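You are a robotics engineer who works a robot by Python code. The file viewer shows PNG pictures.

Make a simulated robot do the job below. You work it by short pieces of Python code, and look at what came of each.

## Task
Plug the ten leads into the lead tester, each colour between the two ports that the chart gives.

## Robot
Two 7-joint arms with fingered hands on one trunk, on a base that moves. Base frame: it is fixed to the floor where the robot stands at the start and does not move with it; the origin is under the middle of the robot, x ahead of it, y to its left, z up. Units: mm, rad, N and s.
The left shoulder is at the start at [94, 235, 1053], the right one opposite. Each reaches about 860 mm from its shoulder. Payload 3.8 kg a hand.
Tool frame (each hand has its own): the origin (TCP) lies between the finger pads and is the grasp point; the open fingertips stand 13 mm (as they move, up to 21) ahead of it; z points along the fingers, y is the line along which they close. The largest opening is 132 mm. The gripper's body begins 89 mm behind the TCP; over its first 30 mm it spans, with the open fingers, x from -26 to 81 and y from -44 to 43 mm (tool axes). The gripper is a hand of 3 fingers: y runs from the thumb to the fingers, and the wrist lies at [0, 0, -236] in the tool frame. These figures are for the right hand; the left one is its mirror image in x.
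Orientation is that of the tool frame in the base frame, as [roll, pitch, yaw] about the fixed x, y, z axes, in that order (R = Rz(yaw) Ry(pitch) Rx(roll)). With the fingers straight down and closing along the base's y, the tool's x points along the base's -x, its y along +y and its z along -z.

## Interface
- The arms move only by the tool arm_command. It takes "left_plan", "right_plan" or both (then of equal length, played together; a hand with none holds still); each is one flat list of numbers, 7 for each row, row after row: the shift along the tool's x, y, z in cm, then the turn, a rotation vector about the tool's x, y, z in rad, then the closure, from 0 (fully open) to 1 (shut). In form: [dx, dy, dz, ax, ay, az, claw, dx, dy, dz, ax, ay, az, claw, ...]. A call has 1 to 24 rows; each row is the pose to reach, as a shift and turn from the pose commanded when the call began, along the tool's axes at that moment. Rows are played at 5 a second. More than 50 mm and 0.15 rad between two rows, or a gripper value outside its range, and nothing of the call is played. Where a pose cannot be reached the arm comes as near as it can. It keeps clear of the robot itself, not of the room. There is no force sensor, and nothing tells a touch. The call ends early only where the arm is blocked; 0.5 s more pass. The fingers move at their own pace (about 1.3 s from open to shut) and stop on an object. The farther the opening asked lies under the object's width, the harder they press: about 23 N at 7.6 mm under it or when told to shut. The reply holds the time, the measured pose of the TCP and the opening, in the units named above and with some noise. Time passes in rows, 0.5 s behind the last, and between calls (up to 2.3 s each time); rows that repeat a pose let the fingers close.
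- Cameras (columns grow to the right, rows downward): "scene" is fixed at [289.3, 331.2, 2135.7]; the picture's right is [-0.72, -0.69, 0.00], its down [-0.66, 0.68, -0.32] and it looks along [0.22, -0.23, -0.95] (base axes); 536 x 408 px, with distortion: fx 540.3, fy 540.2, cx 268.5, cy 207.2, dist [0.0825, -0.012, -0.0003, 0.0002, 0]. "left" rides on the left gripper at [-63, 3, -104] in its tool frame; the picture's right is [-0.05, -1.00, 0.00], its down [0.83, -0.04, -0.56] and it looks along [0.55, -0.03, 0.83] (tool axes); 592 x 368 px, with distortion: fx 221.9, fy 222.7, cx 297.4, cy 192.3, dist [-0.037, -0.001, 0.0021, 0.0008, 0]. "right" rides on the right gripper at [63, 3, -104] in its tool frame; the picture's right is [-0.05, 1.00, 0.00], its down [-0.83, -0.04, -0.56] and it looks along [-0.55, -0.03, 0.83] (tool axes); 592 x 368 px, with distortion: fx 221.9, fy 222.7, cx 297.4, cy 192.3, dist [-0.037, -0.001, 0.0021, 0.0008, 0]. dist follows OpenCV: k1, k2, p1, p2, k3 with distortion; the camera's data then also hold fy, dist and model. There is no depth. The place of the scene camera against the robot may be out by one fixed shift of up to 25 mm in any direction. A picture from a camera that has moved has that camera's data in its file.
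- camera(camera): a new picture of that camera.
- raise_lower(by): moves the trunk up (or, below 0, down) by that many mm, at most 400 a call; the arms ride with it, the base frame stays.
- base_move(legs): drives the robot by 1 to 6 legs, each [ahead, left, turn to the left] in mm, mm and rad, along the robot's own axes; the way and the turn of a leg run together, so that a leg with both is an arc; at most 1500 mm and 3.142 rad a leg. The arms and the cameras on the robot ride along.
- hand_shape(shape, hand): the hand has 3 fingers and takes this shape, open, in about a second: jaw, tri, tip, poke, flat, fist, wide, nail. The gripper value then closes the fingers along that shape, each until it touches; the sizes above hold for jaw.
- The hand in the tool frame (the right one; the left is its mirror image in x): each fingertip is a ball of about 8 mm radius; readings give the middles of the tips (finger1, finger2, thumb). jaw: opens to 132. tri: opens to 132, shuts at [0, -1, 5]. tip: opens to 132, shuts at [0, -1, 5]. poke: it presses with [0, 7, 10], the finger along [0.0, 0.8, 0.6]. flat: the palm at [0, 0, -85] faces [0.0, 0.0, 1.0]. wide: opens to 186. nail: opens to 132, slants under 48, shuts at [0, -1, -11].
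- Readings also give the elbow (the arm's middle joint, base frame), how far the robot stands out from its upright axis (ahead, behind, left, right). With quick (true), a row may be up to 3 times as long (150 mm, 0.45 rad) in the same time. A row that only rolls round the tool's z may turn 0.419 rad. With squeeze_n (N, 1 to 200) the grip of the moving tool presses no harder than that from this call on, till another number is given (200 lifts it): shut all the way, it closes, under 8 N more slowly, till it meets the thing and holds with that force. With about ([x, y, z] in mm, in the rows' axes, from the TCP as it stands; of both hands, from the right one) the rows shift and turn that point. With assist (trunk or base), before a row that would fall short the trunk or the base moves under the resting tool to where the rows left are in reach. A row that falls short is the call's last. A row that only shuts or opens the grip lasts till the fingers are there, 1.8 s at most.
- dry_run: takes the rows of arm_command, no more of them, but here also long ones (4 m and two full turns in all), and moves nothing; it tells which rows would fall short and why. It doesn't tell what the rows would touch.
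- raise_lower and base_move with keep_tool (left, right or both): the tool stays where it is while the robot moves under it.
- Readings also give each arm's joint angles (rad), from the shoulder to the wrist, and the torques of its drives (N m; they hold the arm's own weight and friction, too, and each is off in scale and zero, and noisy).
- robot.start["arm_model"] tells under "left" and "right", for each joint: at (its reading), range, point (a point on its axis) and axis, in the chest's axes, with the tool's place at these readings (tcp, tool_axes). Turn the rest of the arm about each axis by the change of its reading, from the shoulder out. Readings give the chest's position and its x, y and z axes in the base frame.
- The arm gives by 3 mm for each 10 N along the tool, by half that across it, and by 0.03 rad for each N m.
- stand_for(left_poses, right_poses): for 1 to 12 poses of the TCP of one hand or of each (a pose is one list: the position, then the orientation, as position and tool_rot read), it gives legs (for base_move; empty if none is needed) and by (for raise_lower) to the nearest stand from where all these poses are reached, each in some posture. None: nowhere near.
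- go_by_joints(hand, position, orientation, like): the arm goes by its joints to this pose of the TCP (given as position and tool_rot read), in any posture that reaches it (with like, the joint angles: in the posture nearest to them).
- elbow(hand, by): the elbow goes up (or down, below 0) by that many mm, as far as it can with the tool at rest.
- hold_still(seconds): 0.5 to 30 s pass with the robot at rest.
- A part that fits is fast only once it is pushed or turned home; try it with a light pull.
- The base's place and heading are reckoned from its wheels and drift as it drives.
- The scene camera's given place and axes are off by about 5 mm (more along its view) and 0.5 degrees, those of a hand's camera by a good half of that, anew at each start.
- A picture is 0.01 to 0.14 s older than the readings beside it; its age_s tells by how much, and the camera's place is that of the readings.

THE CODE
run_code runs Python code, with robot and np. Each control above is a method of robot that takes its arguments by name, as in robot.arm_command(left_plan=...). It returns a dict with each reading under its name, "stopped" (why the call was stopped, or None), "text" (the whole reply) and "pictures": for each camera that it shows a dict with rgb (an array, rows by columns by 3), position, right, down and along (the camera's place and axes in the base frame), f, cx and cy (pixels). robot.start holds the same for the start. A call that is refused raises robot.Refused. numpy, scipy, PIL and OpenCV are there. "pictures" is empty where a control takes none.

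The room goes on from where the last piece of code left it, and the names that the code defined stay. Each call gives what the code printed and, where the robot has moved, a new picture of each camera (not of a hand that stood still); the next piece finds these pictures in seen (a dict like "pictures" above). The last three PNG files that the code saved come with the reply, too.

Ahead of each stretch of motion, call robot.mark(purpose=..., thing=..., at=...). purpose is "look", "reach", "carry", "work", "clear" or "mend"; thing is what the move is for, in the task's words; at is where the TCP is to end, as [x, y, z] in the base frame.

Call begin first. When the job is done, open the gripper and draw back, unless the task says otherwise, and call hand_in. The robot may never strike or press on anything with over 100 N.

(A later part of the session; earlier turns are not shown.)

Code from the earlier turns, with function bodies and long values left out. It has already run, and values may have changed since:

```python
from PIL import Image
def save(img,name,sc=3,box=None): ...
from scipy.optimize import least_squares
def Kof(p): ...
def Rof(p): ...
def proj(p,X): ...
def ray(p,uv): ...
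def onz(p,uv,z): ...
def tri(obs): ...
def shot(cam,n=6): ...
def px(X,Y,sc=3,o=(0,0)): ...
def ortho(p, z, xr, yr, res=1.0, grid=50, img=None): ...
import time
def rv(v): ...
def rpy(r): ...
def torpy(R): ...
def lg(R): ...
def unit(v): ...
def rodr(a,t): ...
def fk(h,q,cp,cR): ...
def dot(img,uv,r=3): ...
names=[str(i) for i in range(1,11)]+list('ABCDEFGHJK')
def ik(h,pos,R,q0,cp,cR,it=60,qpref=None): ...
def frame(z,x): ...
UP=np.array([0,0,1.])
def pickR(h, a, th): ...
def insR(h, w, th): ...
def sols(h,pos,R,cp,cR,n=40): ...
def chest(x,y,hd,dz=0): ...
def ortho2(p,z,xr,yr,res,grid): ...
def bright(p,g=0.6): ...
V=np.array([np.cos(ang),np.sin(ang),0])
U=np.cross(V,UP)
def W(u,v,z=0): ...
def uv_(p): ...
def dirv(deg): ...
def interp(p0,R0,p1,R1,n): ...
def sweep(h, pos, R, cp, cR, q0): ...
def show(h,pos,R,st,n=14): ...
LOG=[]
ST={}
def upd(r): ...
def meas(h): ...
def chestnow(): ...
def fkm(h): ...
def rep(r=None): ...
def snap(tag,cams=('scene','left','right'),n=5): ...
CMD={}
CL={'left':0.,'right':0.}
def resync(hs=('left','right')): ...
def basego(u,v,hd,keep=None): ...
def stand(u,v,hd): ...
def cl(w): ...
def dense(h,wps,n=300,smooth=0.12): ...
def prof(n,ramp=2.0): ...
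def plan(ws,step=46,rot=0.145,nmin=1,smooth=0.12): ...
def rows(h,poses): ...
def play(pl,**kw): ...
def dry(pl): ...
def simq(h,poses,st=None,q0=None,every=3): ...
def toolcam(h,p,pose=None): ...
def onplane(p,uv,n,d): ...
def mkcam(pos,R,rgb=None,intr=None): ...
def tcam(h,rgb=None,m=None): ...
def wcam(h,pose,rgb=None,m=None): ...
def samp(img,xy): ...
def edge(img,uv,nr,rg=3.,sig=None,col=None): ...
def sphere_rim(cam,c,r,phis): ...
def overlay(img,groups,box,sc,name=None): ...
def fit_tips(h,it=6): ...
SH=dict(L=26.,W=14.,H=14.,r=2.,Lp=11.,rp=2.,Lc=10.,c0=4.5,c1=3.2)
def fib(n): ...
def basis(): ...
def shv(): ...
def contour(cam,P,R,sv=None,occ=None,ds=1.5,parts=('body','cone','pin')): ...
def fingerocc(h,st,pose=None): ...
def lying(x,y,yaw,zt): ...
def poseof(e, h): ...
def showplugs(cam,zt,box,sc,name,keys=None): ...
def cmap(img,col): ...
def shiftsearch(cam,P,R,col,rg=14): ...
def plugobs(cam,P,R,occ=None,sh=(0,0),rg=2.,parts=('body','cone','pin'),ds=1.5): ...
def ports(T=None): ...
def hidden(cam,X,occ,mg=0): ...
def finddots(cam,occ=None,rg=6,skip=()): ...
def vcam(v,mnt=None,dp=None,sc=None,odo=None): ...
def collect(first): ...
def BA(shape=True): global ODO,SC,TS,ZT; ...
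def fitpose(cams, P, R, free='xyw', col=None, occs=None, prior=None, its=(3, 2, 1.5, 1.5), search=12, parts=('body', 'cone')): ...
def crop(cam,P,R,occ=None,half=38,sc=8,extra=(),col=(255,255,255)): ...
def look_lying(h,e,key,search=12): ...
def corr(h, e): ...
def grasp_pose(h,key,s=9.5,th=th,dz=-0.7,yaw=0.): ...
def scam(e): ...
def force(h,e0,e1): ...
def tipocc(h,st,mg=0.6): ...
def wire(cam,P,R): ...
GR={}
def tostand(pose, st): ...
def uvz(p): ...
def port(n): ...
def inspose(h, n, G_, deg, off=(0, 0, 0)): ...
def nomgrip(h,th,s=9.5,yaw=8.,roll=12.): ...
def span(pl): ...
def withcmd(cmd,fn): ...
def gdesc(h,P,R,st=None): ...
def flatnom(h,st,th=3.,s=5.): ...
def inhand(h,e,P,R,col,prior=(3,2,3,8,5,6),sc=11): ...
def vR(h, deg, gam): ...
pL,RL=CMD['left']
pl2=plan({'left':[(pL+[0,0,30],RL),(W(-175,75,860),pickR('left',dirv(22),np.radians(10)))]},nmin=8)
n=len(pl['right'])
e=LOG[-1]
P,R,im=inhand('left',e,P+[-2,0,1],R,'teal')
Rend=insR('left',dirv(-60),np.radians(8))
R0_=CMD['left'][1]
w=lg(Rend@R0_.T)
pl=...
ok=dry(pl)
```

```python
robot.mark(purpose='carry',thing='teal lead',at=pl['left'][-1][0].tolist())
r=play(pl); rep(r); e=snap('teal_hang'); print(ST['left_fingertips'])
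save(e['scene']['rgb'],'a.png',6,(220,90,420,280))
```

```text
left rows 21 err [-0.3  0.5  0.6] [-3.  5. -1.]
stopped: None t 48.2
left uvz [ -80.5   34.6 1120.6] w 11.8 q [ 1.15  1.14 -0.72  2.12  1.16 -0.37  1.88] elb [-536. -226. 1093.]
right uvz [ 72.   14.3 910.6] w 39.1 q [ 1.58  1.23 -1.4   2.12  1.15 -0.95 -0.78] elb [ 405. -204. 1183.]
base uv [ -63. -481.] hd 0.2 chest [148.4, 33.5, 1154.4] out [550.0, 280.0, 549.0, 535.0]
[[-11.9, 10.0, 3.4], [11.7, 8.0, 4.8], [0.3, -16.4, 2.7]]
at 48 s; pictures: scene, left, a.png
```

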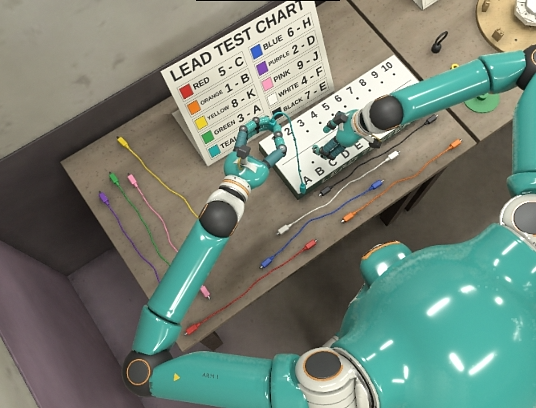

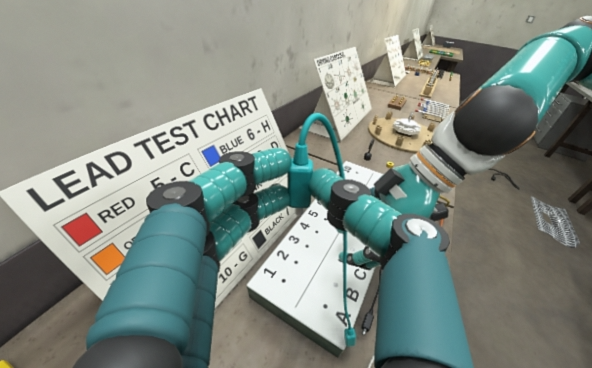

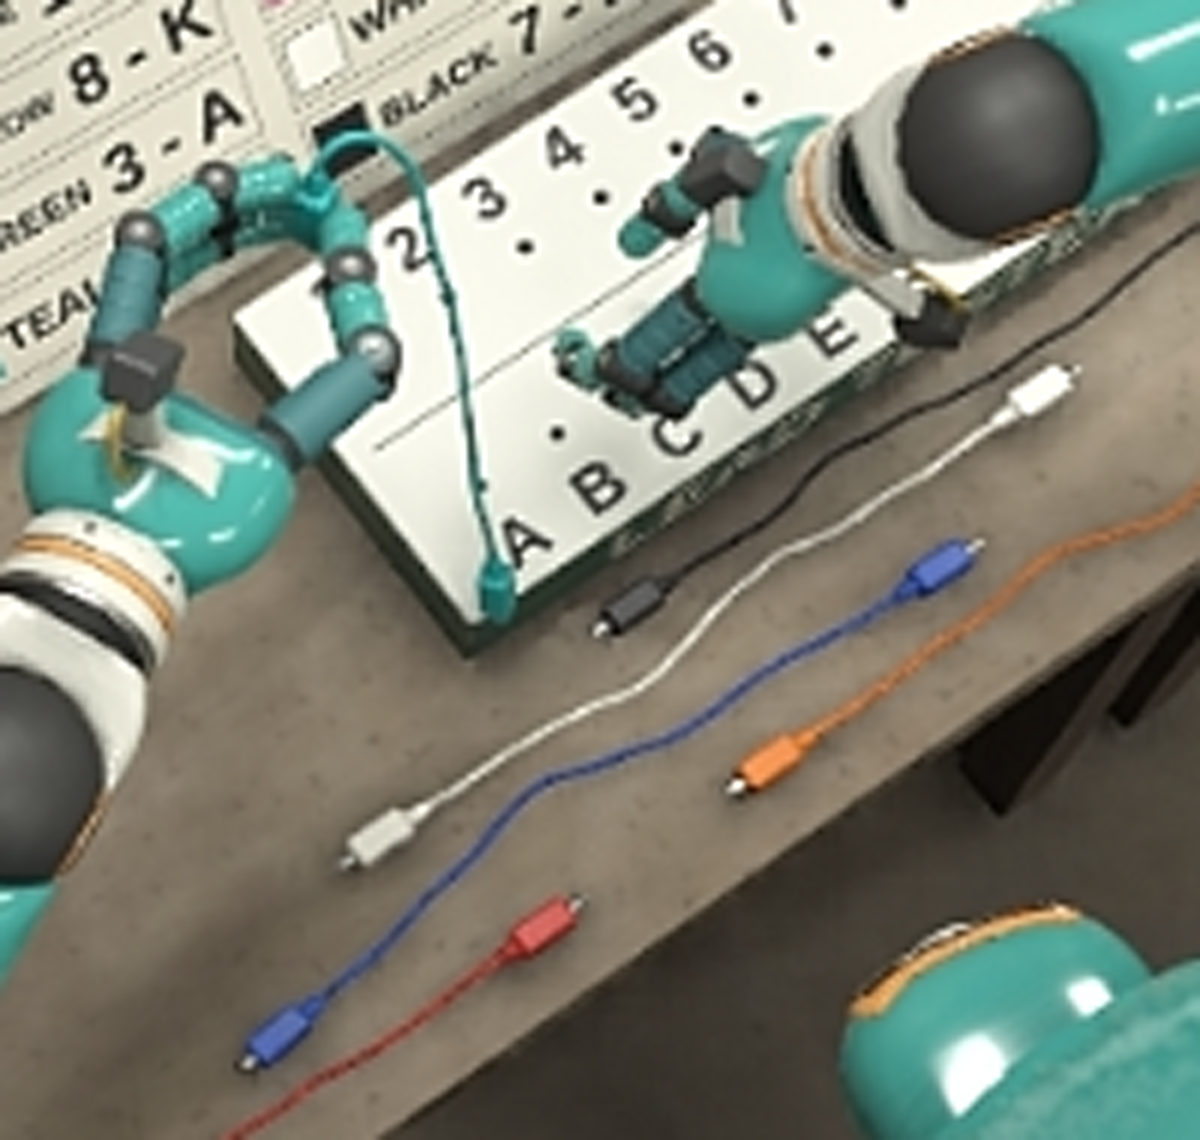

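```python
e0=LOG[-1]; e=snap('teal_hang2',n=3)
def side(*ims): 
    H=max(i.shape[0] for i in ims); return np.hstack([np.pad(i,((0,H-i.shape[0]),(0,0),(0,0))) for i in ims])
Image.fromarray(side(overlay(e0['right']['rgb'],[],(330,0,592,250),3),overlay(e['right']['rgb'],[],(330,0,592,250),3))).save('a.png')
Image.fromarray(side(overlay(e0['left']['rgb'],[],(300,280,400,368),6),overlay(e['left']['rgb'],[],(300,280,400,368),6))).save('b.png')
X,er_=tri([(scam(e0),px(497,588,6,(220,90))),(wcam('left',poseof(e0,'left')),(350.5,337))]); print(uvz(X),er_, proj(wcam('right',poseof(e0,'right')),X))
```

```text
[-34.05 -43.96 855.3 ] [array([-0.3,  0.4]), array([ 0.1, -1. ])] [[459.6  117.15]]
at 48 s; pictures: a.png, b.png
```

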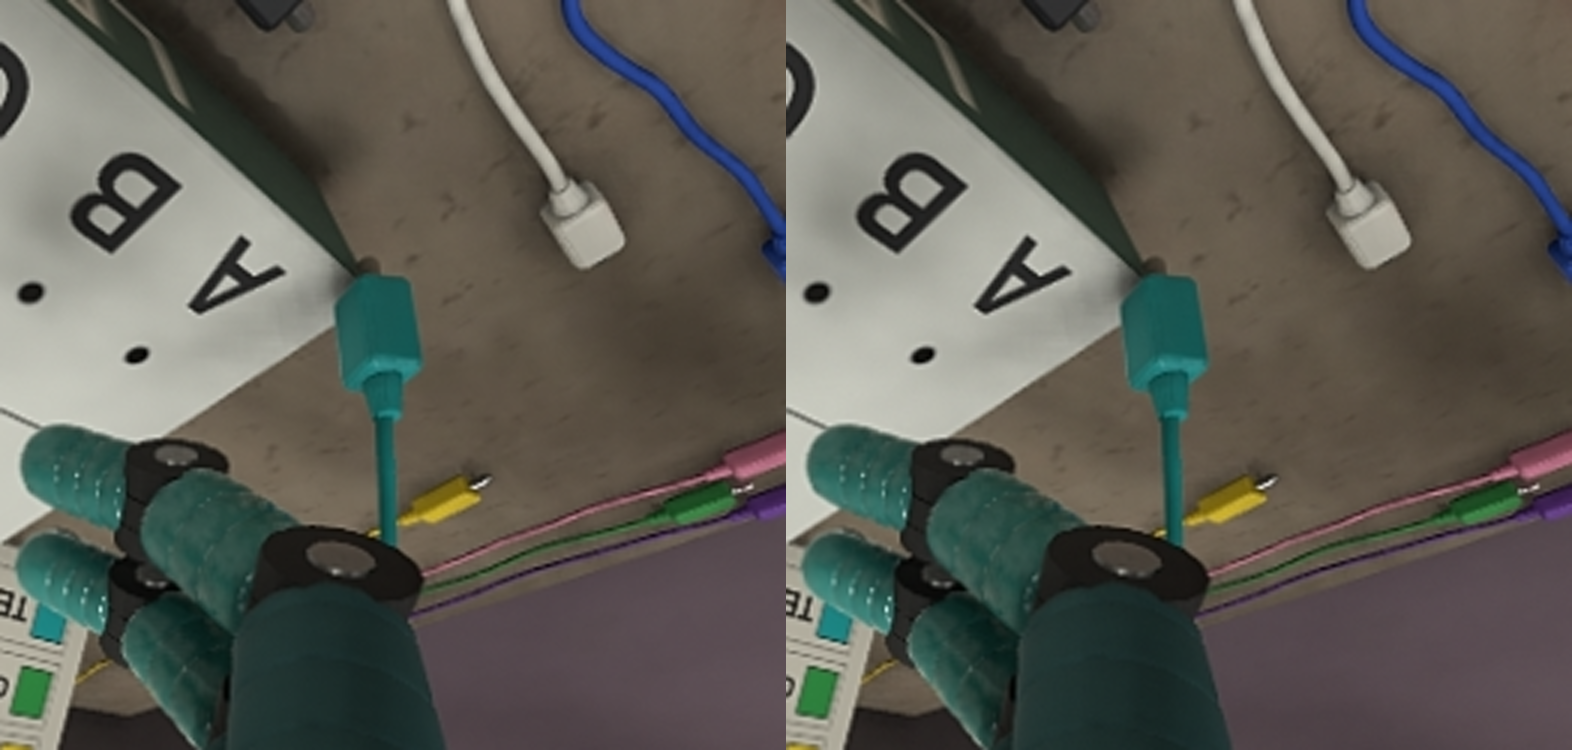

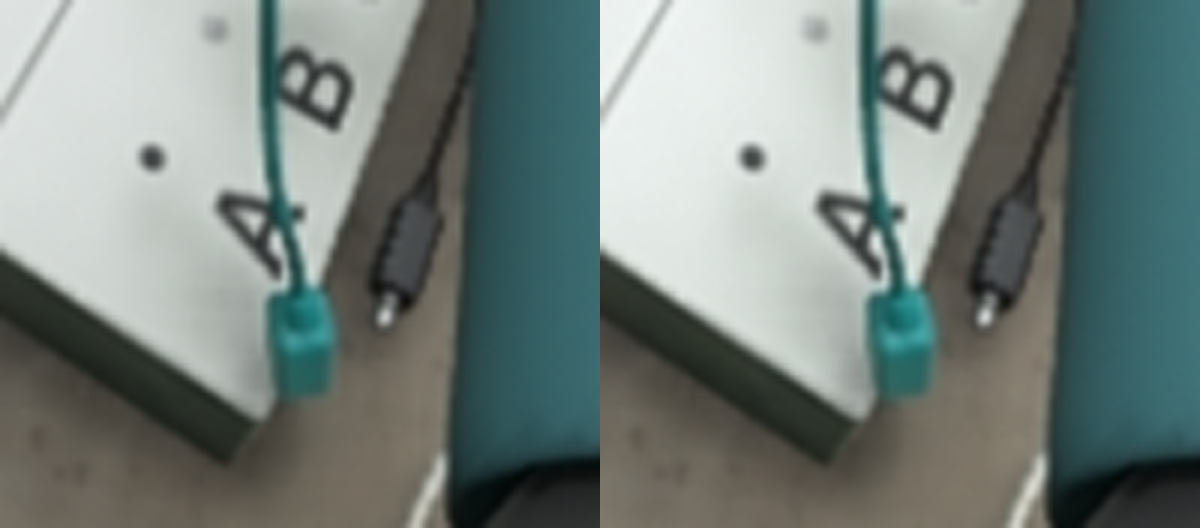

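```python
DRIFT=np.zeros(3)   # odometry frame -> tester-fixed frame: shift x,y and turn (mrad) about the tester's middle
CEN=ports().mean(0)*[1,1,0]
def toW(pose,D=None):
    D=DRIFT if D is None else D; Z=rv([0,0,D[2]/1000]); return Z@(pose[0]-CEN)+CEN+[D[0],D[1],0],Z@pose[1]
def fromW(pose):
    Z=rv([0,0,-DRIFT[2]/1000]); return Z@(pose[0]-CEN-[DRIFT[0],DRIFT[1],0])+CEN,Z@pose[1]
USED=set()
def register(e,hs=('left','right'),rg=7,wd=(4,4,4),verbose=True):
    # refines drift and both hand poses on the port holes; e['W'][h] = hand pose in the tester-fixed frame
    global DRIFT
    hs=[h for h in hs if h in e]; p0={h:poseof(e,h) for h in hs}; x=np.r_[DRIFT,np.zeros(6*len(hs))]; D0=DRIFT.copy()
    def hp(x,i):
        p,R=toW(p0[hs[i]],x[:3]); y=x[3+6*i:9+6*i]; return p+y[:3],rv(y[3:]/1000)@R
    for it,r_ in enumerate((rg,3,2)):
        dots=[finddots(wcam(h,hp(x,i),e[h]['rgb']),fingerocc(h,e['st'],hp(x,i)),r_,[names.index(n) for n in USED]) for i,h in enumerate(hs)]
        def f(x):
            rr=[(proj(wcam(h,hp(x,i)),ports()[list(dots[i])])-np.array(list(dots[i].values()))).ravel()/.25 for i,h in enumerate(hs) if dots[i]]
            rr=np.concatenate(rr) if rr else np.zeros(0); rr=np.sign(rr)*(np.sqrt(2*(np.sqrt(1+rr**2)-1)) if it<1 else np.sqrt(2*np.log1p(rr**2/2)))
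            return np.r_[rr,(x[:3]-D0)/wd,(x[3:].reshape(-1,6)/[1,1,1,3,3,3]).ravel()]
        x=least_squares(f,x).x
    DRIFT=x[:3].copy(); e['W']={h:hp(x,i) for i,h in enumerate(hs)}; e['dots']=dict(zip(hs,dots))
    e['cam']={h:wcam(h,e['W'][h],e[h]['rgb']) for h in hs}
    if verbose:
        print('drift',DRIFT)
        for i,h in enumerate(hs):
            rs=proj(e['cam'][h],ports()[list(dots[i])])-np.array(list(dots[i].values())) if dots[i] else np.zeros((1,2))
            print(' ',h,[names[k] for k in dots[i]],'corr',x[3+6*i:9+6*i].round(1),'res',np.linalg.norm(rs,axis=1).round(1))
def hangR(az,lean=0,lean_az=0):
    # plug pointing down, one face normal along dirv(az)
    R=np.c_[-UP,np.cross(dirv(az),-UP),dirv(az)]
    return rv(np.cross(-UP,dirv(lean_az))*np.radians(lean))@R
def pdesc(P,R):
    a=R[:,0]; n=R[:,2]; return 'face %s lean %.1f to %.0f, face az %.1f'%(uvz(P).round(1),np.degrees(np.arccos(-a[2])),np.degrees(np.arctan2(-a@U,a@V)),np.degrees(np.arctan2(-n@U,n@V))%90)
def fithang(e,hs,C,col,leans=((0,0),),azs=(0,22,45,67),search=10,prior=(10,10,10,40,15,15)):
    best=None; cams=[e['cam'][h] for h in hs]; occs=[[(e['W'][h][0]+e['W'][h][1]@c,r) for c,r in tipocc(h,e['st'])] for h in hs]
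    for ln in leans:
        for az in azs:
            R=hangR(az,*ln); P,R,inf=fitpose(cams,C+14*R[:,0],R,free='all',col=col,occs=occs,prior=np.array(prior,float),its=(4,3,2,2,1.5,1.5),search=search)
            if best is None or inf['rms']<best[2]['rms']: best=(P,R,inf)
    P,R,inf=best; print(pdesc(P,R),inf)
    return P,R,side(*[crop(c,P,R,o,half=42,sc=8,extra=[(wire(c,P,R),(255,0,0))]) for c,o in zip(cams,occs)])
e=LOG[-1]; register(e)
X,er_=tri([(e['cam']['right'],px(380,335,3,(330,0))),(e['cam']['left'],px(303,345,6,(300,280)))]); print(uvz(X),er_)
P,R,im=fithang(e,('right','left'),X,'teal',leans=((15,200),)); Image.fromarray(im).save('a.png'); HP=(P,R)
```

```text
drift [ 0.39 -0.52 -0.35]
  left ['1', '2', '3', '4', '10', 'A', 'B'] corr [ 0.1 -0.3  0.2 -2.6  0.2 -0.2] res [0.1 0.1 0.1 0.1 0.1 0.  0.5]
  right ['1', '2', '3', '4', '5', '6', 'A', 'B', 'C', 'D'] corr [-0.1  0.3 -0.6 -0.   1.4  0.3] res [0.1 0.2 0.1 0.2 0.  0.1 0.1 0.1 0.1 0. ]
[-32.22 -43.64 849.83] [array([-0.2,  0.1]), array([0.1, 0.1])]
face [-32.3 -46.1 835.4] lean 12.8 to 177, face az 35.8 {'rms': 0.47, 'n': 155, 'sd': array([0.14, 0.1 , 0.13, 0.81, 0.31, 0.24])}
at 48 s; pictures: a.png
```

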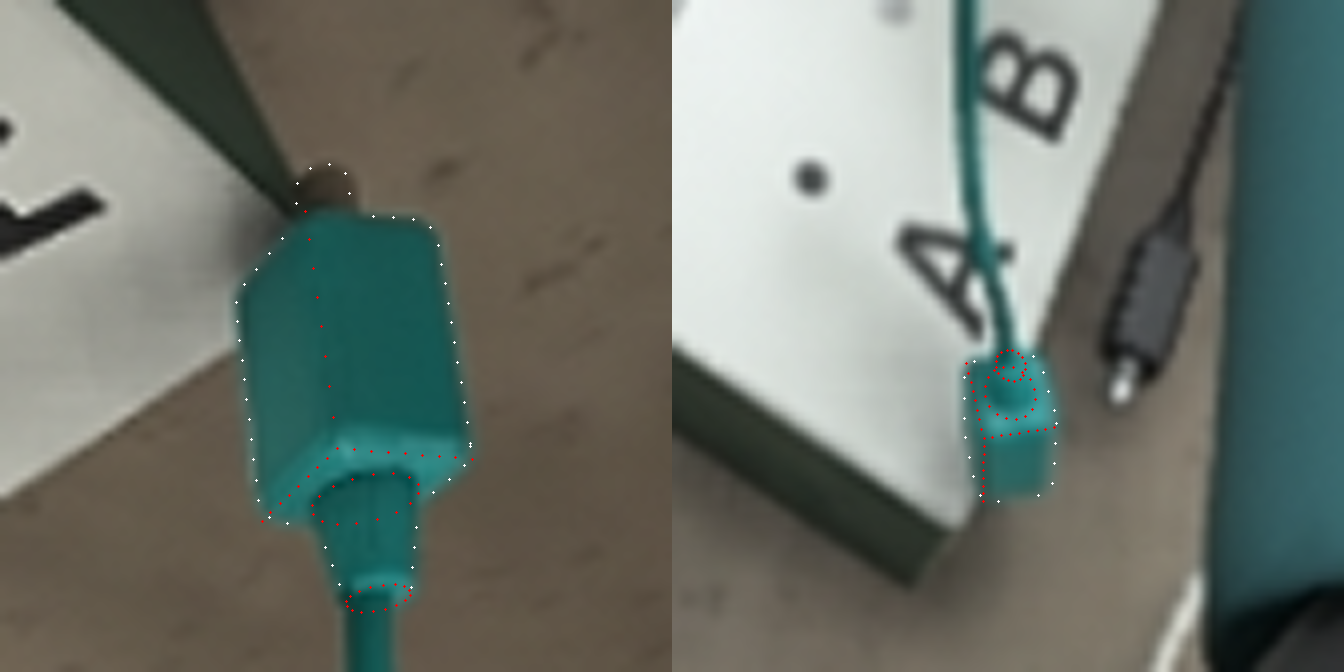

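```python
def vgrasp(h,P,R,az,gam=26.,s=18.5,yoff=1.0):
    a=R[:,0]; ns=[R[:,1],-R[:,1],R[:,2],-R[:,2]]; w=max(ns,key=lambda n:n@dirv(az)); g=np.radians(gam)
    z=np.cos(g)*a+np.sin(g)*w; c=np.sin(g)*a-np.cos(g)*w; Rt=frame(z,c if h=='right' else -c)
    return P-s*a-Rt@[0,yoff,4.5],Rt
def cmdfor(h,e,pose,k=1.):
    # command that brings the hand to this tester-frame pose, given where it really stood in picture e
    p,R=e['W'][h]; pc,Rc=e['cmd'][h] if 'cmd' in e else CMD[h]
    pf,Rf=fromW(pose); pa,Ra=fromW((p,R)); dR=rv(k*lg(Rc@Ra.T))
    return pf+k*(pc-pa),dR@Rf
def snap(tag,cams=('scene','left','right'),n=4):
    d=dict(tag=tag,st=dict(ST),cmd=dict(CMD))
    for c in cams: d[c]=shot(c,n)
    LOG.append(d); return d
e=LOG[-1]; p,R=vgrasp('right',*HP,35); print(uvz(p),np.degrees(np.arccos(-R[2,2])))
pc,Rc=cmdfor('right',e,(p,R),.5); p0,R0_=CMD['right']
wps=[(p0-60*dirv(35)+35*dirv(125),rv(.4*lg(Rc@R0_.T))@R0_),(pc+Rc@[42,0,-25],Rc),(pc+Rc@[14,0,-10],Rc,cl(36))]
pl=plan({'right':wps},step=30,smooth=.1); ok=dry(pl); simq('right',pl['right'])
for pp,RR,c in pl['right']: print((RR.T@(HP[0]-18*HP[1][:,0]-pp)).round(),end=' ')
if ok:
    robot.mark(purpose='reach',thing='teal lead, hanging plug',at=p.tolist())
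    r=play(pl); rep(r); e=snap('teal_preV'); register(e)
    P,R,inf=fitpose([e['cam']['right']],*HP,free='all',col='teal',prior=np.array([2,2,2,5,3,3.]),search=6); print(pdesc(P,R),inf)
    Image.fromarray(crop(e['cam']['right'],P,R,half=60,sc=8)).save('a.png')
```

```text
[-30.12 -42.17 857.63] 17.63217871950914
dry 9 rows: every row is in reach
   right 0 [ 1.58  1.24 -1.4   2.14  1.16 -0.96 -0.77] 0.000 [ 405. -203. 1183.]
   right 3 [ 1.59  1.25 -1.4   2.28  1.23 -1.04 -0.67] 0.000 [ 407. -206. 1186.]
   right 6 [ 1.6   0.98 -1.43  2.13  1.28 -1.1  -0.58] 0.000 [ 343. -154. 1156.]
   right 8 [ 1.61  0.92 -1.43  2.05  1.3  -1.1  -0.62] 0.000 [ 328. -145. 1151.]
[ 13. 113.  59.] [ -5. 101.  69.] [-29.  85.  81.] [-41.  64.  76.] [-42.  40.  60.] [-42.  16.  42.] [-33.   1.  26.] [-18.  -0.  17.] [-13.  -0.  15.] right rows 9 err [1.  1.1 0. ] [ 0.  1. -2.]
stopped: None t 50.7
left uvz [ -80.7   34.7 1120.5] w 11.8 q [ 1.15  1.14 -0.72  2.12  1.16 -0.36  1.87] elb [-540. -226. 1098.]
right uvz [-22.9 -54.5 863.4] w 35.7 q [ 1.6   0.92 -1.43  2.04  1.3  -1.1  -0.62] elb [ 325. -149. 1152.]
base uv [ -63. -481.] hd 0.2 chest [147.4, 34.0, 1156.0] out [550.0, 280.0, 549.0, 456.0]
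drift [-0.45 -0.9  -0.  ]
  left ['1', '2', '3', '4', '10', 'A', 'J', 'K'] corr [ 0.5  0.2  0.6 -2.4 -0.7 -0.7] res [0.1 0.  0.  0.1 0.  0.1 0.1 0.1]
  right ['3', '4', 'B', 'C', 'D'] corr [-0.6 -0.2 -0.1  0.6  2.   0.8] res [0.1 0.1 0.  0.1 0.1]
face [-31.7 -47.  834.3] lean 15.6 to 179, face az 34.3 {'rms': 0.42, 'n': 120, 'sd': array([0.34, 0.07, 0.57, 0.55, 1.11, 0.15])}
at 51 s; pictures: scene, right, a.png
```

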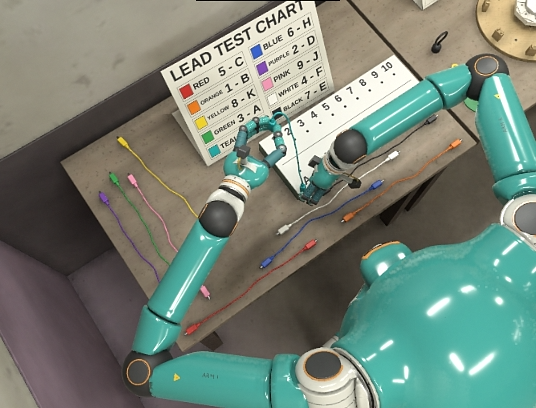

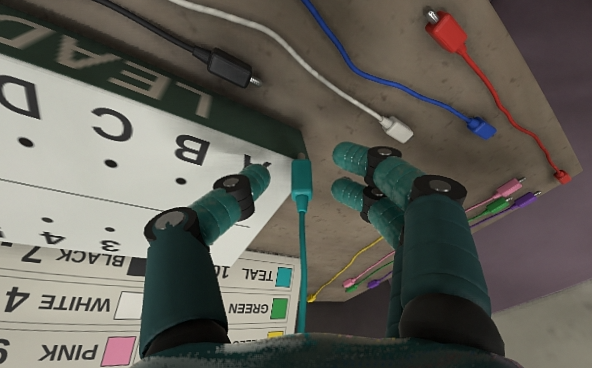

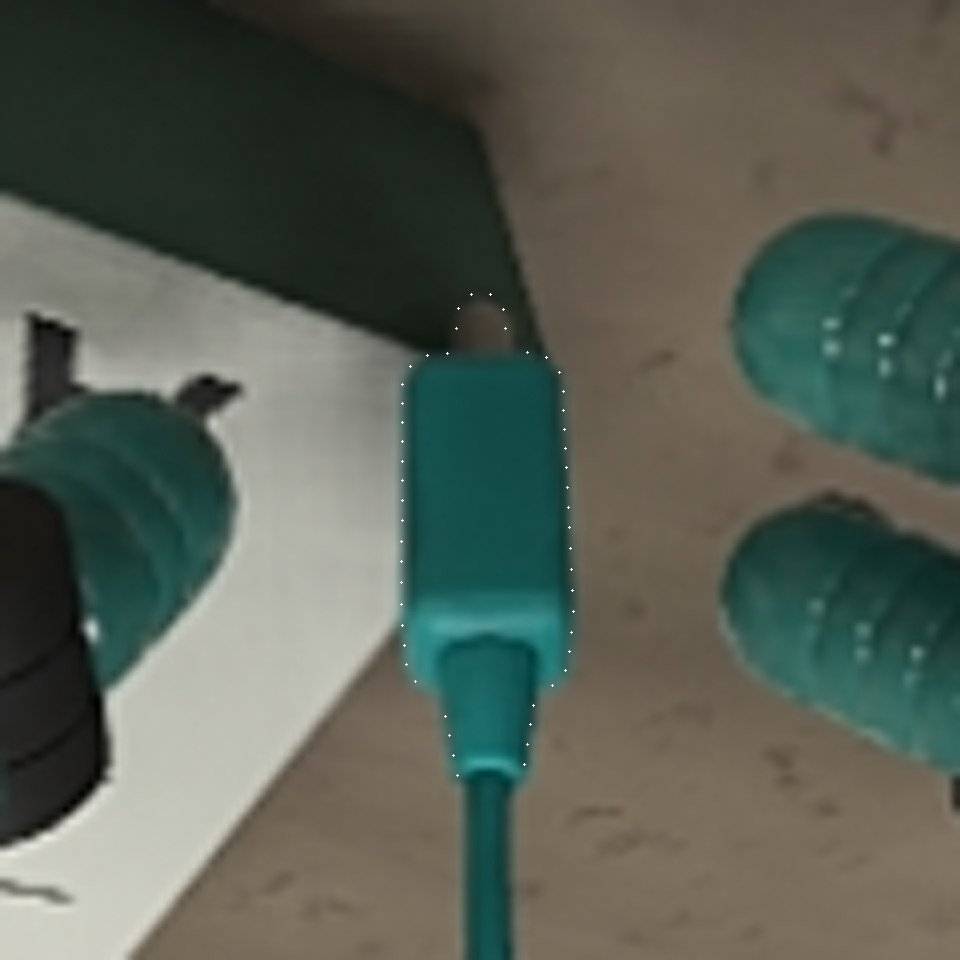

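```python
e=LOG[-1]; p,R=vgrasp('right',HP[0]+[0,0,-.3],HP[1],35); pc,Rc=cmdfor('right',e,(p,R),.8)
pl=plan({'right':[(pc,Rc,cl(22))]},nmin=3); pl['right']+=[(pc,Rc,cl(22)),(pc,Rc,1.0)]
r=play(pl,squeeze_n=15); rep(r); e=snap('teal_gripV'); register(e); print(ST['right_fingertips'])
save(e['right']['rgb'],'a.png',10,(220,115,380,235))
```

```text
right rows 5 err [-0.2 -0.8 -0.4] [-3.  1. -1.]
stopped: None t 52.5
left uvz [ -80.7   34.8 1120.4] w 11.8 q [ 1.15  1.14 -0.72  2.12  1.16 -0.36  1.87] elb [-540. -226. 1098.]
right uvz [-30.3 -42.  857. ] w 8.0 q [ 1.6   0.88 -1.44  1.98  1.3  -1.09 -0.65] elb [ 316. -140. 1145.]
base uv [ -63. -481.] hd 0.2 chest [147.4, 33.9, 1156.0] out [550.0, 280.0, 549.0, 443.0]
drift [ 0.22 -0.6  -0.01]
  left ['1', '2', '3', '4', '10', 'A', 'J', 'K'] corr [ 0.1 -0.1  0.5 -2.4  0.1 -0.8] res [0.1 0.  0.  0.1 0.1 0.  0.1 0. ]
  right ['2', '3', '4', 'B', 'C'] corr [-0.1  0.1 -0.2  0.5  1.2  1. ] res [0.1 0.1 0.1 0.  0. ]
[[12.5, 12.4, 6.1], [-11.5, 12.1, 6.6], [0.4, -15.2, 3.6]]
at 53 s; pictures: scene, right, a.png
```

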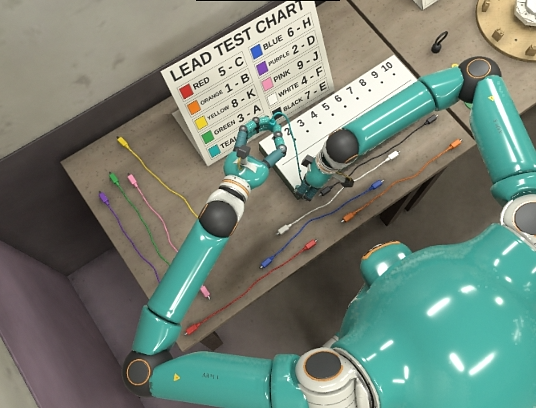

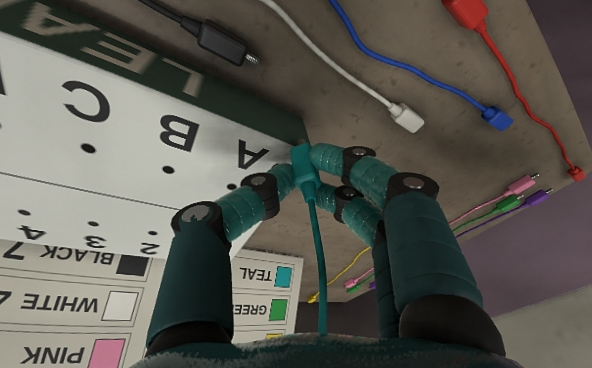

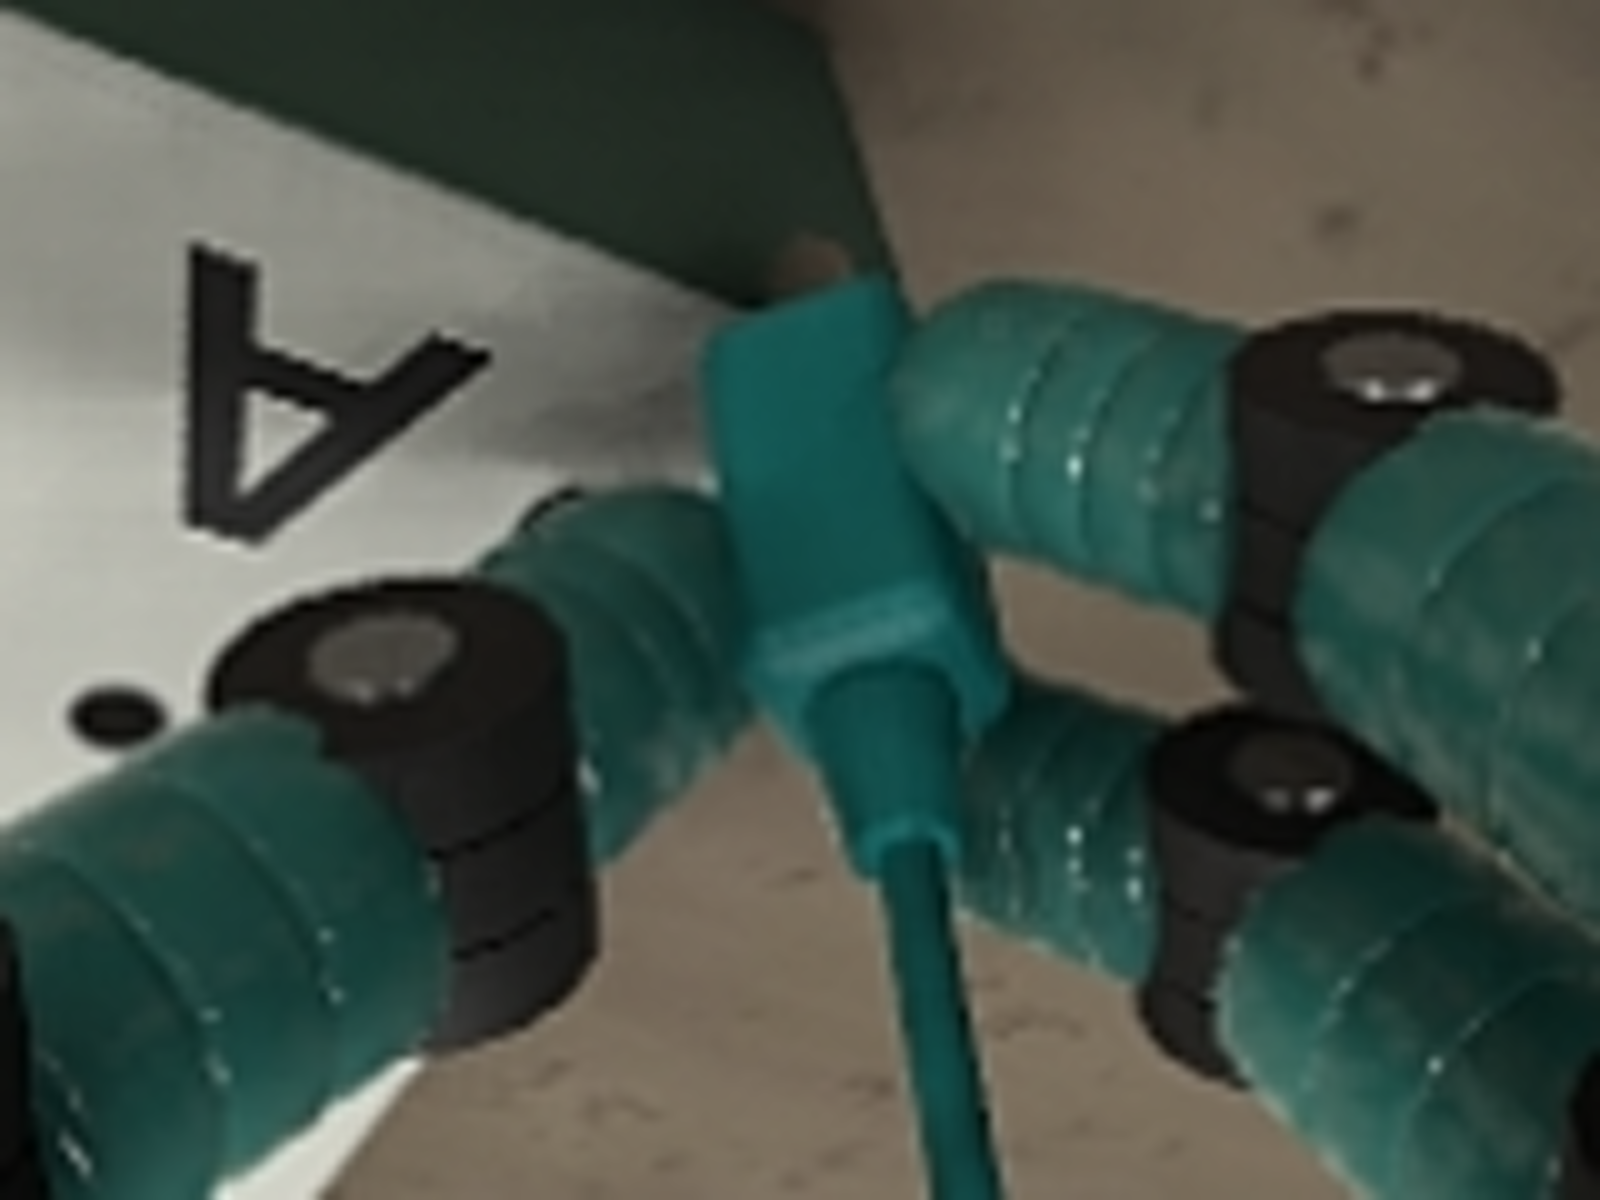

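```python
def totool(pose,P,R): return pose[1].T@(P-pose[0]),pose[1].T@R
def vdesc(h,P,R,st=None):
    sx=1 if h=='right' else -1; a=R[:,0]; T=np.array((st or ST)[h+'_fingertips'])
    return 'gam %.1f side %.1f | f1 %s f2 %s th %s | tip %s'%(np.degrees(np.arctan2(sx*a[0],a[2])),np.degrees(np.arcsin(a[1])),*[(R.T@(t-P)).round(1) for t in T],(P+SH['Lp']*a).round(1))
def inhandV(h,e,P,R,col,rolls=(-30,-15,0,15,30),prior=(3,3,3,30,10,10),sc=10,mg=-1.5):
    cam=tcam(h,e[h]['rgb']); occ=[(c,r+mg) for c,r in tipocc(h,e['st'])]; best=None
    for ro in rolls:
        o=fitpose([cam],P,R@rv([np.radians(ro),0,0]),free='all',occs=[occ],prior=np.array(prior,float),its=(6,4,3,2,1.5,1.5))
        if best is None or o[2]['rms']<best[2]['rms']: best=o
    P1,R1,inf=best; print(h,vdesc(h,P1,R1,e['st']),inf)
    return P1,R1,crop(cam,P1,R1,occ,half=45,sc=sc,extra=[(wire(cam,P1,R1),(255,0,0))])
e=LOG[-1]; P,R,im=inhandV('right',e,*totool(e['W']['right'],*HP),'teal'); GR['right']=(P,R)
pR,RR=CMD['right']; pL,RL=CMD['left']
robot.mark(purpose='carry',thing='teal lead',at=(port('10')+[0,0,20]).tolist())
r=play(plan({'right':[(pR+[0,0,15]-3*V,RR),(pR+[0,0,45]+50*V+15*U,RR)],'left':[(pL+[0,0,5]+30*V,RL)]},step=30))
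r=basego(250,-560,0); rep(r); e=snap('teal_stand2'); register(e,rg=10); print(ST['right_fingertips'],ST['left_fingertips'])
P,R,im2=inhandV('right',e,P,R,'teal',rolls=(-10,0,10)); GR['right']=(P,R); Image.fromarray(side(im,im2)).save('a.png')
```

```text
right gam 26.1 side -4.0 | f1 [-14.6  13.1  -6. ] f2 [-24.6   3.9  13.8] th [-20.2 -16.5  -7.6] | tip [13.4  0.9 32. ] {'rms': 0.61, 'n': 95, 'sd': array([0.71, 0.3 , 0.9 , 0.86, 1.19, 0.4 ])}
right rows 4 err [-0.8 -1.1 -0.4] [-3.  1. -3.]
left rows 4 err [-2.   1.8  1.5] [-2.  4. -0.]
stopped: None t 57.4
left uvz [ 237.2  -11.3 1126.6] w 12.1 q [ 1.24  1.13 -0.8   2.01  1.33 -0.32  1.72] elb [-212. -288. 1113.]
right uvz [302.7 -68.  901.4] w 6.5 q [ 1.68  0.92 -1.39  1.84  1.48 -1.12 -0.84] elb [ 636. -216. 1174.]
base uv [ 260. -562.] hd 0.4 chest [13.2, -265.5, 1155.5] out [579.0, 280.0, 539.0, 447.0]
drift [-2.77 -4.6  -1.06]
  left ['7', '8', '9', '10', 'G', 'H', 'J', 'K'] corr [-0.5  0.2 -0.2  0.9  1.5 -0.9] res [0.  0.  0.1 0.  0.1 0.  0.1 0.1]
  right ['4', '6', '7', '10', 'J', 'K'] corr [ 0.3 -0.5  0.1  0.  -0.1 -0.2] res [0.  0.1 0.1 0.  0.  0. ]
[[11.8, 12.9, 6.4], [-11.4, 8.3, 4.6], [1.3, -10.4, 2.9]] [[-11.5, 9.8, 5.0], [11.7, 8.0, 4.8], [0.0, -15.5, 3.1]]
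right gam 26.5 side -8.2 | f1 [-13.3  12.3  -5.1] f2 [-24.5   0.5  12.2] th [-17.7 -13.1  -4.6] | tip [13.8 -0.6 29.3] {'rms': 0.64, 'n': 77, 'sd': array([0.79, 0.24, 1.13, 0.92, 1.61, 0.33])}
at 57 s; pictures: scene, right, left, a.png
```

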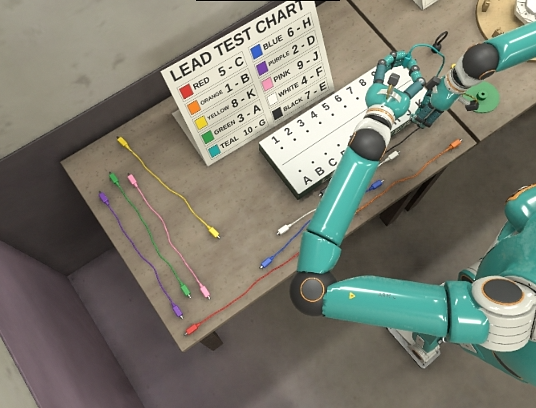

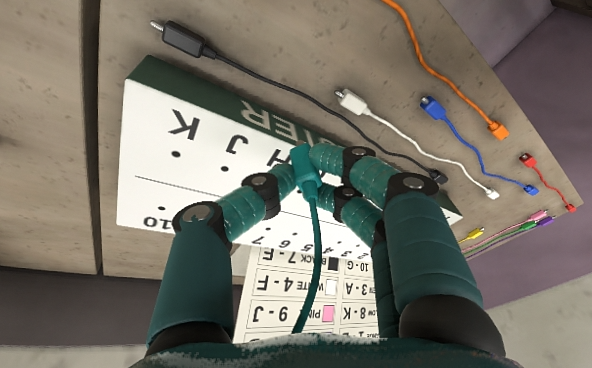

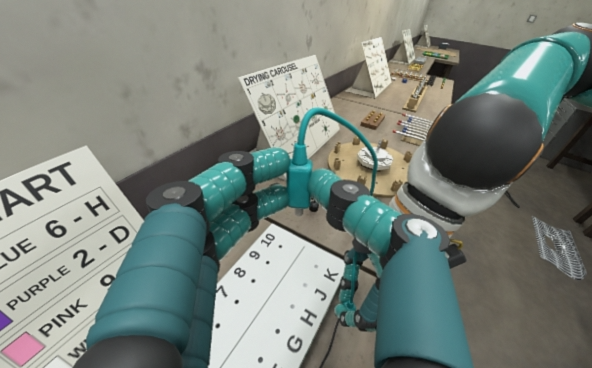

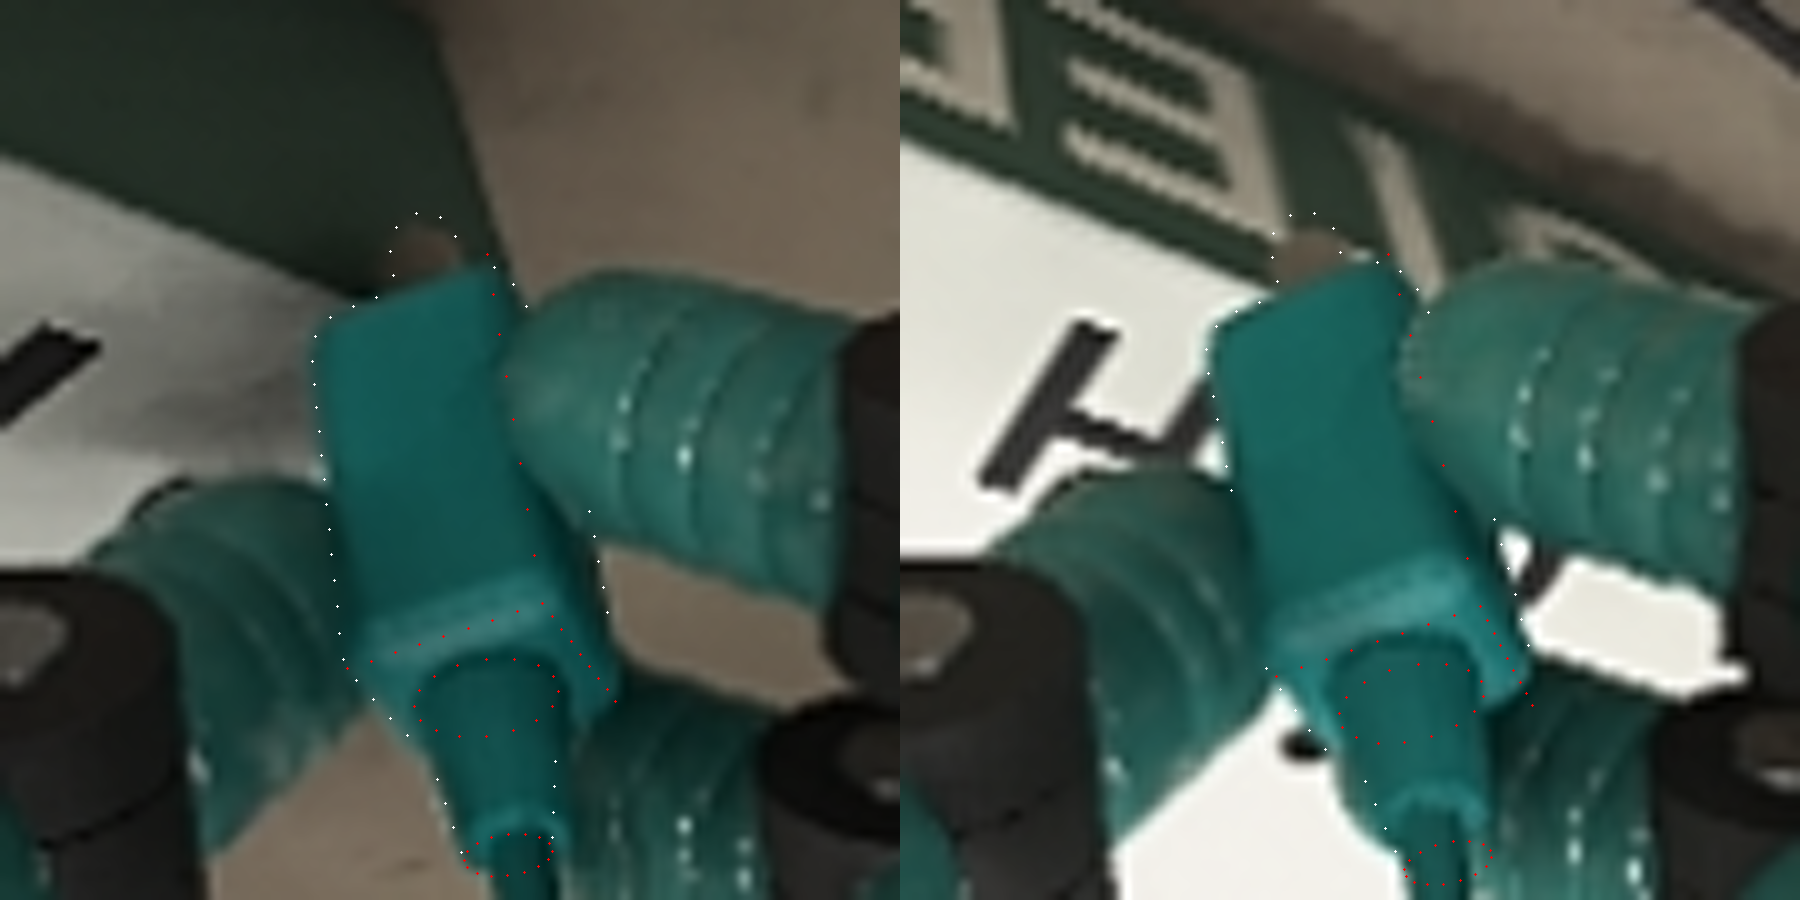

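```python
_contour0=contour
def contour(cam,P,R,sv=None,occ=None,ds=1.5,parts=('body','cone','pin')):
    base=[p for p in parts if p!='rims']; B,q,nr,w=_contour0(cam,P,R,sv,occ,ds,base); sv=shv() if sv is None else sv
    w=np.where(w==.4,.8,w)
    if 'rims' in parts:
        co=R.T@(cam['position']-P)
        if co[0]<-sv[0]-sv[6]-15:
            a0=np.arctan2(co[2],co[1]); t=a0+np.radians(np.linspace(-55,55,9)); ring=np.c_[0*t,np.cos(t),np.sin(t)]
            for k in(7,8):
                Bk=np.zeros((len(t),3,9)); Bk[:,0,0]=-1; Bk[:,:,k]=ring
                if k==8: Bk[:,0,6]=-1
                X=(Bk@sv)@R.T+P; qq=proj(cam,X); tg=np.gradient(qq,axis=0); n2=np.c_[tg[:,1],-tg[:,0]]; n2/=np.linalg.norm(n2,axis=1)[:,None]
                keep=~hidden(cam,X,[(c,r) for c,r in occ or []],-1)
                B=np.r_[B,Bk[keep]]; q=np.r_[q,qq[keep]]; nr=np.r_[nr,n2[keep]]; w=np.r_[w,np.full(keep.sum(),.9)]
    return B,q,nr,w
ALLP=('body','cone','pin','rims')
def multifit(cams,occs,P,R,prior,n=14,spread=(1.5,1.5,1.5,14,4,4),col=None,seed=0,search=8,parts=ALLP):
    rs=np.random.RandomState(seed); out=[]
    for i in range(n):
        x=rs.randn(6)*spread*(i>0); Rn=R@rv(np.radians(x[3:])); Pn=P-13*R[:,0]+R@x[:3]+13*Rn[:,0]
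        try: P1,R1,inf=fitpose(cams,Pn,Rn,free='all',occs=occs,prior=np.array(prior,float)*2,its=(4,3,2,1.5),parts=parts,col=col,search=search)
        except Exception as ex: continue
        sc=0;nn=0
        for cam,occ in zip(cams,occs):
            B,q,nr,w=contour(cam,P1,R1,occ=occ,parts=parts,ds=1.)
            if len(q): o,s=edge(cam['rgb'],q,nr,1.5,col=1); sc+=(np.exp(-o**2/.5)*np.clip(s/12,0,1)*w).sum(); nn+=w.sum()
        dx=np.r_[R.T@((P1-13*R1[:,0])-(P-13*R[:,0])),np.degrees(lg(R.T@R1))]/prior
        out.append((sc/max(nn,1)-.004*(dx@dx),P1,R1,inf))
    out.sort(key=lambda o:-o[0]); tips=np.array([o[1]+SH['Lp']*o[2][:,0] for o in out[:4]])
    o=out[0]; o[3].update(score=[round(float(x[0]),2) for x in out[:4]],tipspread=np.abs(tips-tips[0]).max(1).round(1)); return o[1],o[2],o[3]
def showfit(cams,occs,P,R,half=42,sc=9,col=(255,255,0),extra=None):
    ims=[]
    for c,o in zip(cams,occs):
        cc=proj(c,P-12*R[:,0])[0].round().astype(int); x0=int(np.clip(cc[0]-half,0,592-2*half)); y0=int(np.clip(cc[1]-half,0,368-2*half))
        gs=[(contour(c,P,R,occ=o,ds=2.5,parts=ALLP)[1],col)]
        if extra is not None: gs.append((proj(c,extra),(255,0,255)))
        ims.append(overlay(c['rgb'],gs,(x0,y0,x0+2*half,y0+2*half),sc))
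    return side(*ims)
def handfit(h,e,G0,prior=(3,3,3,25,8,8),mg=-1.,**kw):
    cam=tcam(h,e[h]['rgb']); occ=[(c,r+mg) for c,r in tipocc(h,e['st'])]
    P,R,inf=multifit([cam],[occ],*G0,np.array(prior,float),**kw); print(h,vdesc(h,P,R,e['st']),inf)
    return (P,R),showfit([cam],[occ],P,R)
t0=time.time(); G1,im=handfit('right',LOG[-2],GR['right'],mg=-3); G2,im2=handfit('right',LOG[-1],GR['right'],mg=-3); print(time.time()-t0)
Image.fromarray(side(im,im2)).save('a.png')
```

```text
right gam 23.0 side -3.8 | f1 [-14.5  12.8  -5.3] f2 [-23.4   3.7  15. ] th [-19.7 -17.   -6.2] | tip [12.8  0.9 31.6] {'rms': 0.63, 'n': 135, 'sd': array([0.56, 0.21, 0.6 , 0.7 , 0.32, 0.16]), 'score': [0.63, 0.63, 0.63, 0.62], 'tipspread': array([0. , 0. , 0.3, 0.5])}
right gam 19.0 side -8.2 | f1 [-14.7  11.9  -5.2] f2 [-23.2   0.9  14. ] th [-18.1 -13.6  -2.7] | tip [11.7 -0.7 30.6] {'rms': 0.72, 'n': 138, 'sd': array([0.67, 0.08, 0.66, 0.61, 0.34, 0.15]), 'score': [0.55, 0.54, 0.53, 0.53], 'tipspread': array([0. , 0.3, 2.2, 0.8])}
3.5100207328796387
at 57 s; pictures: a.png
```

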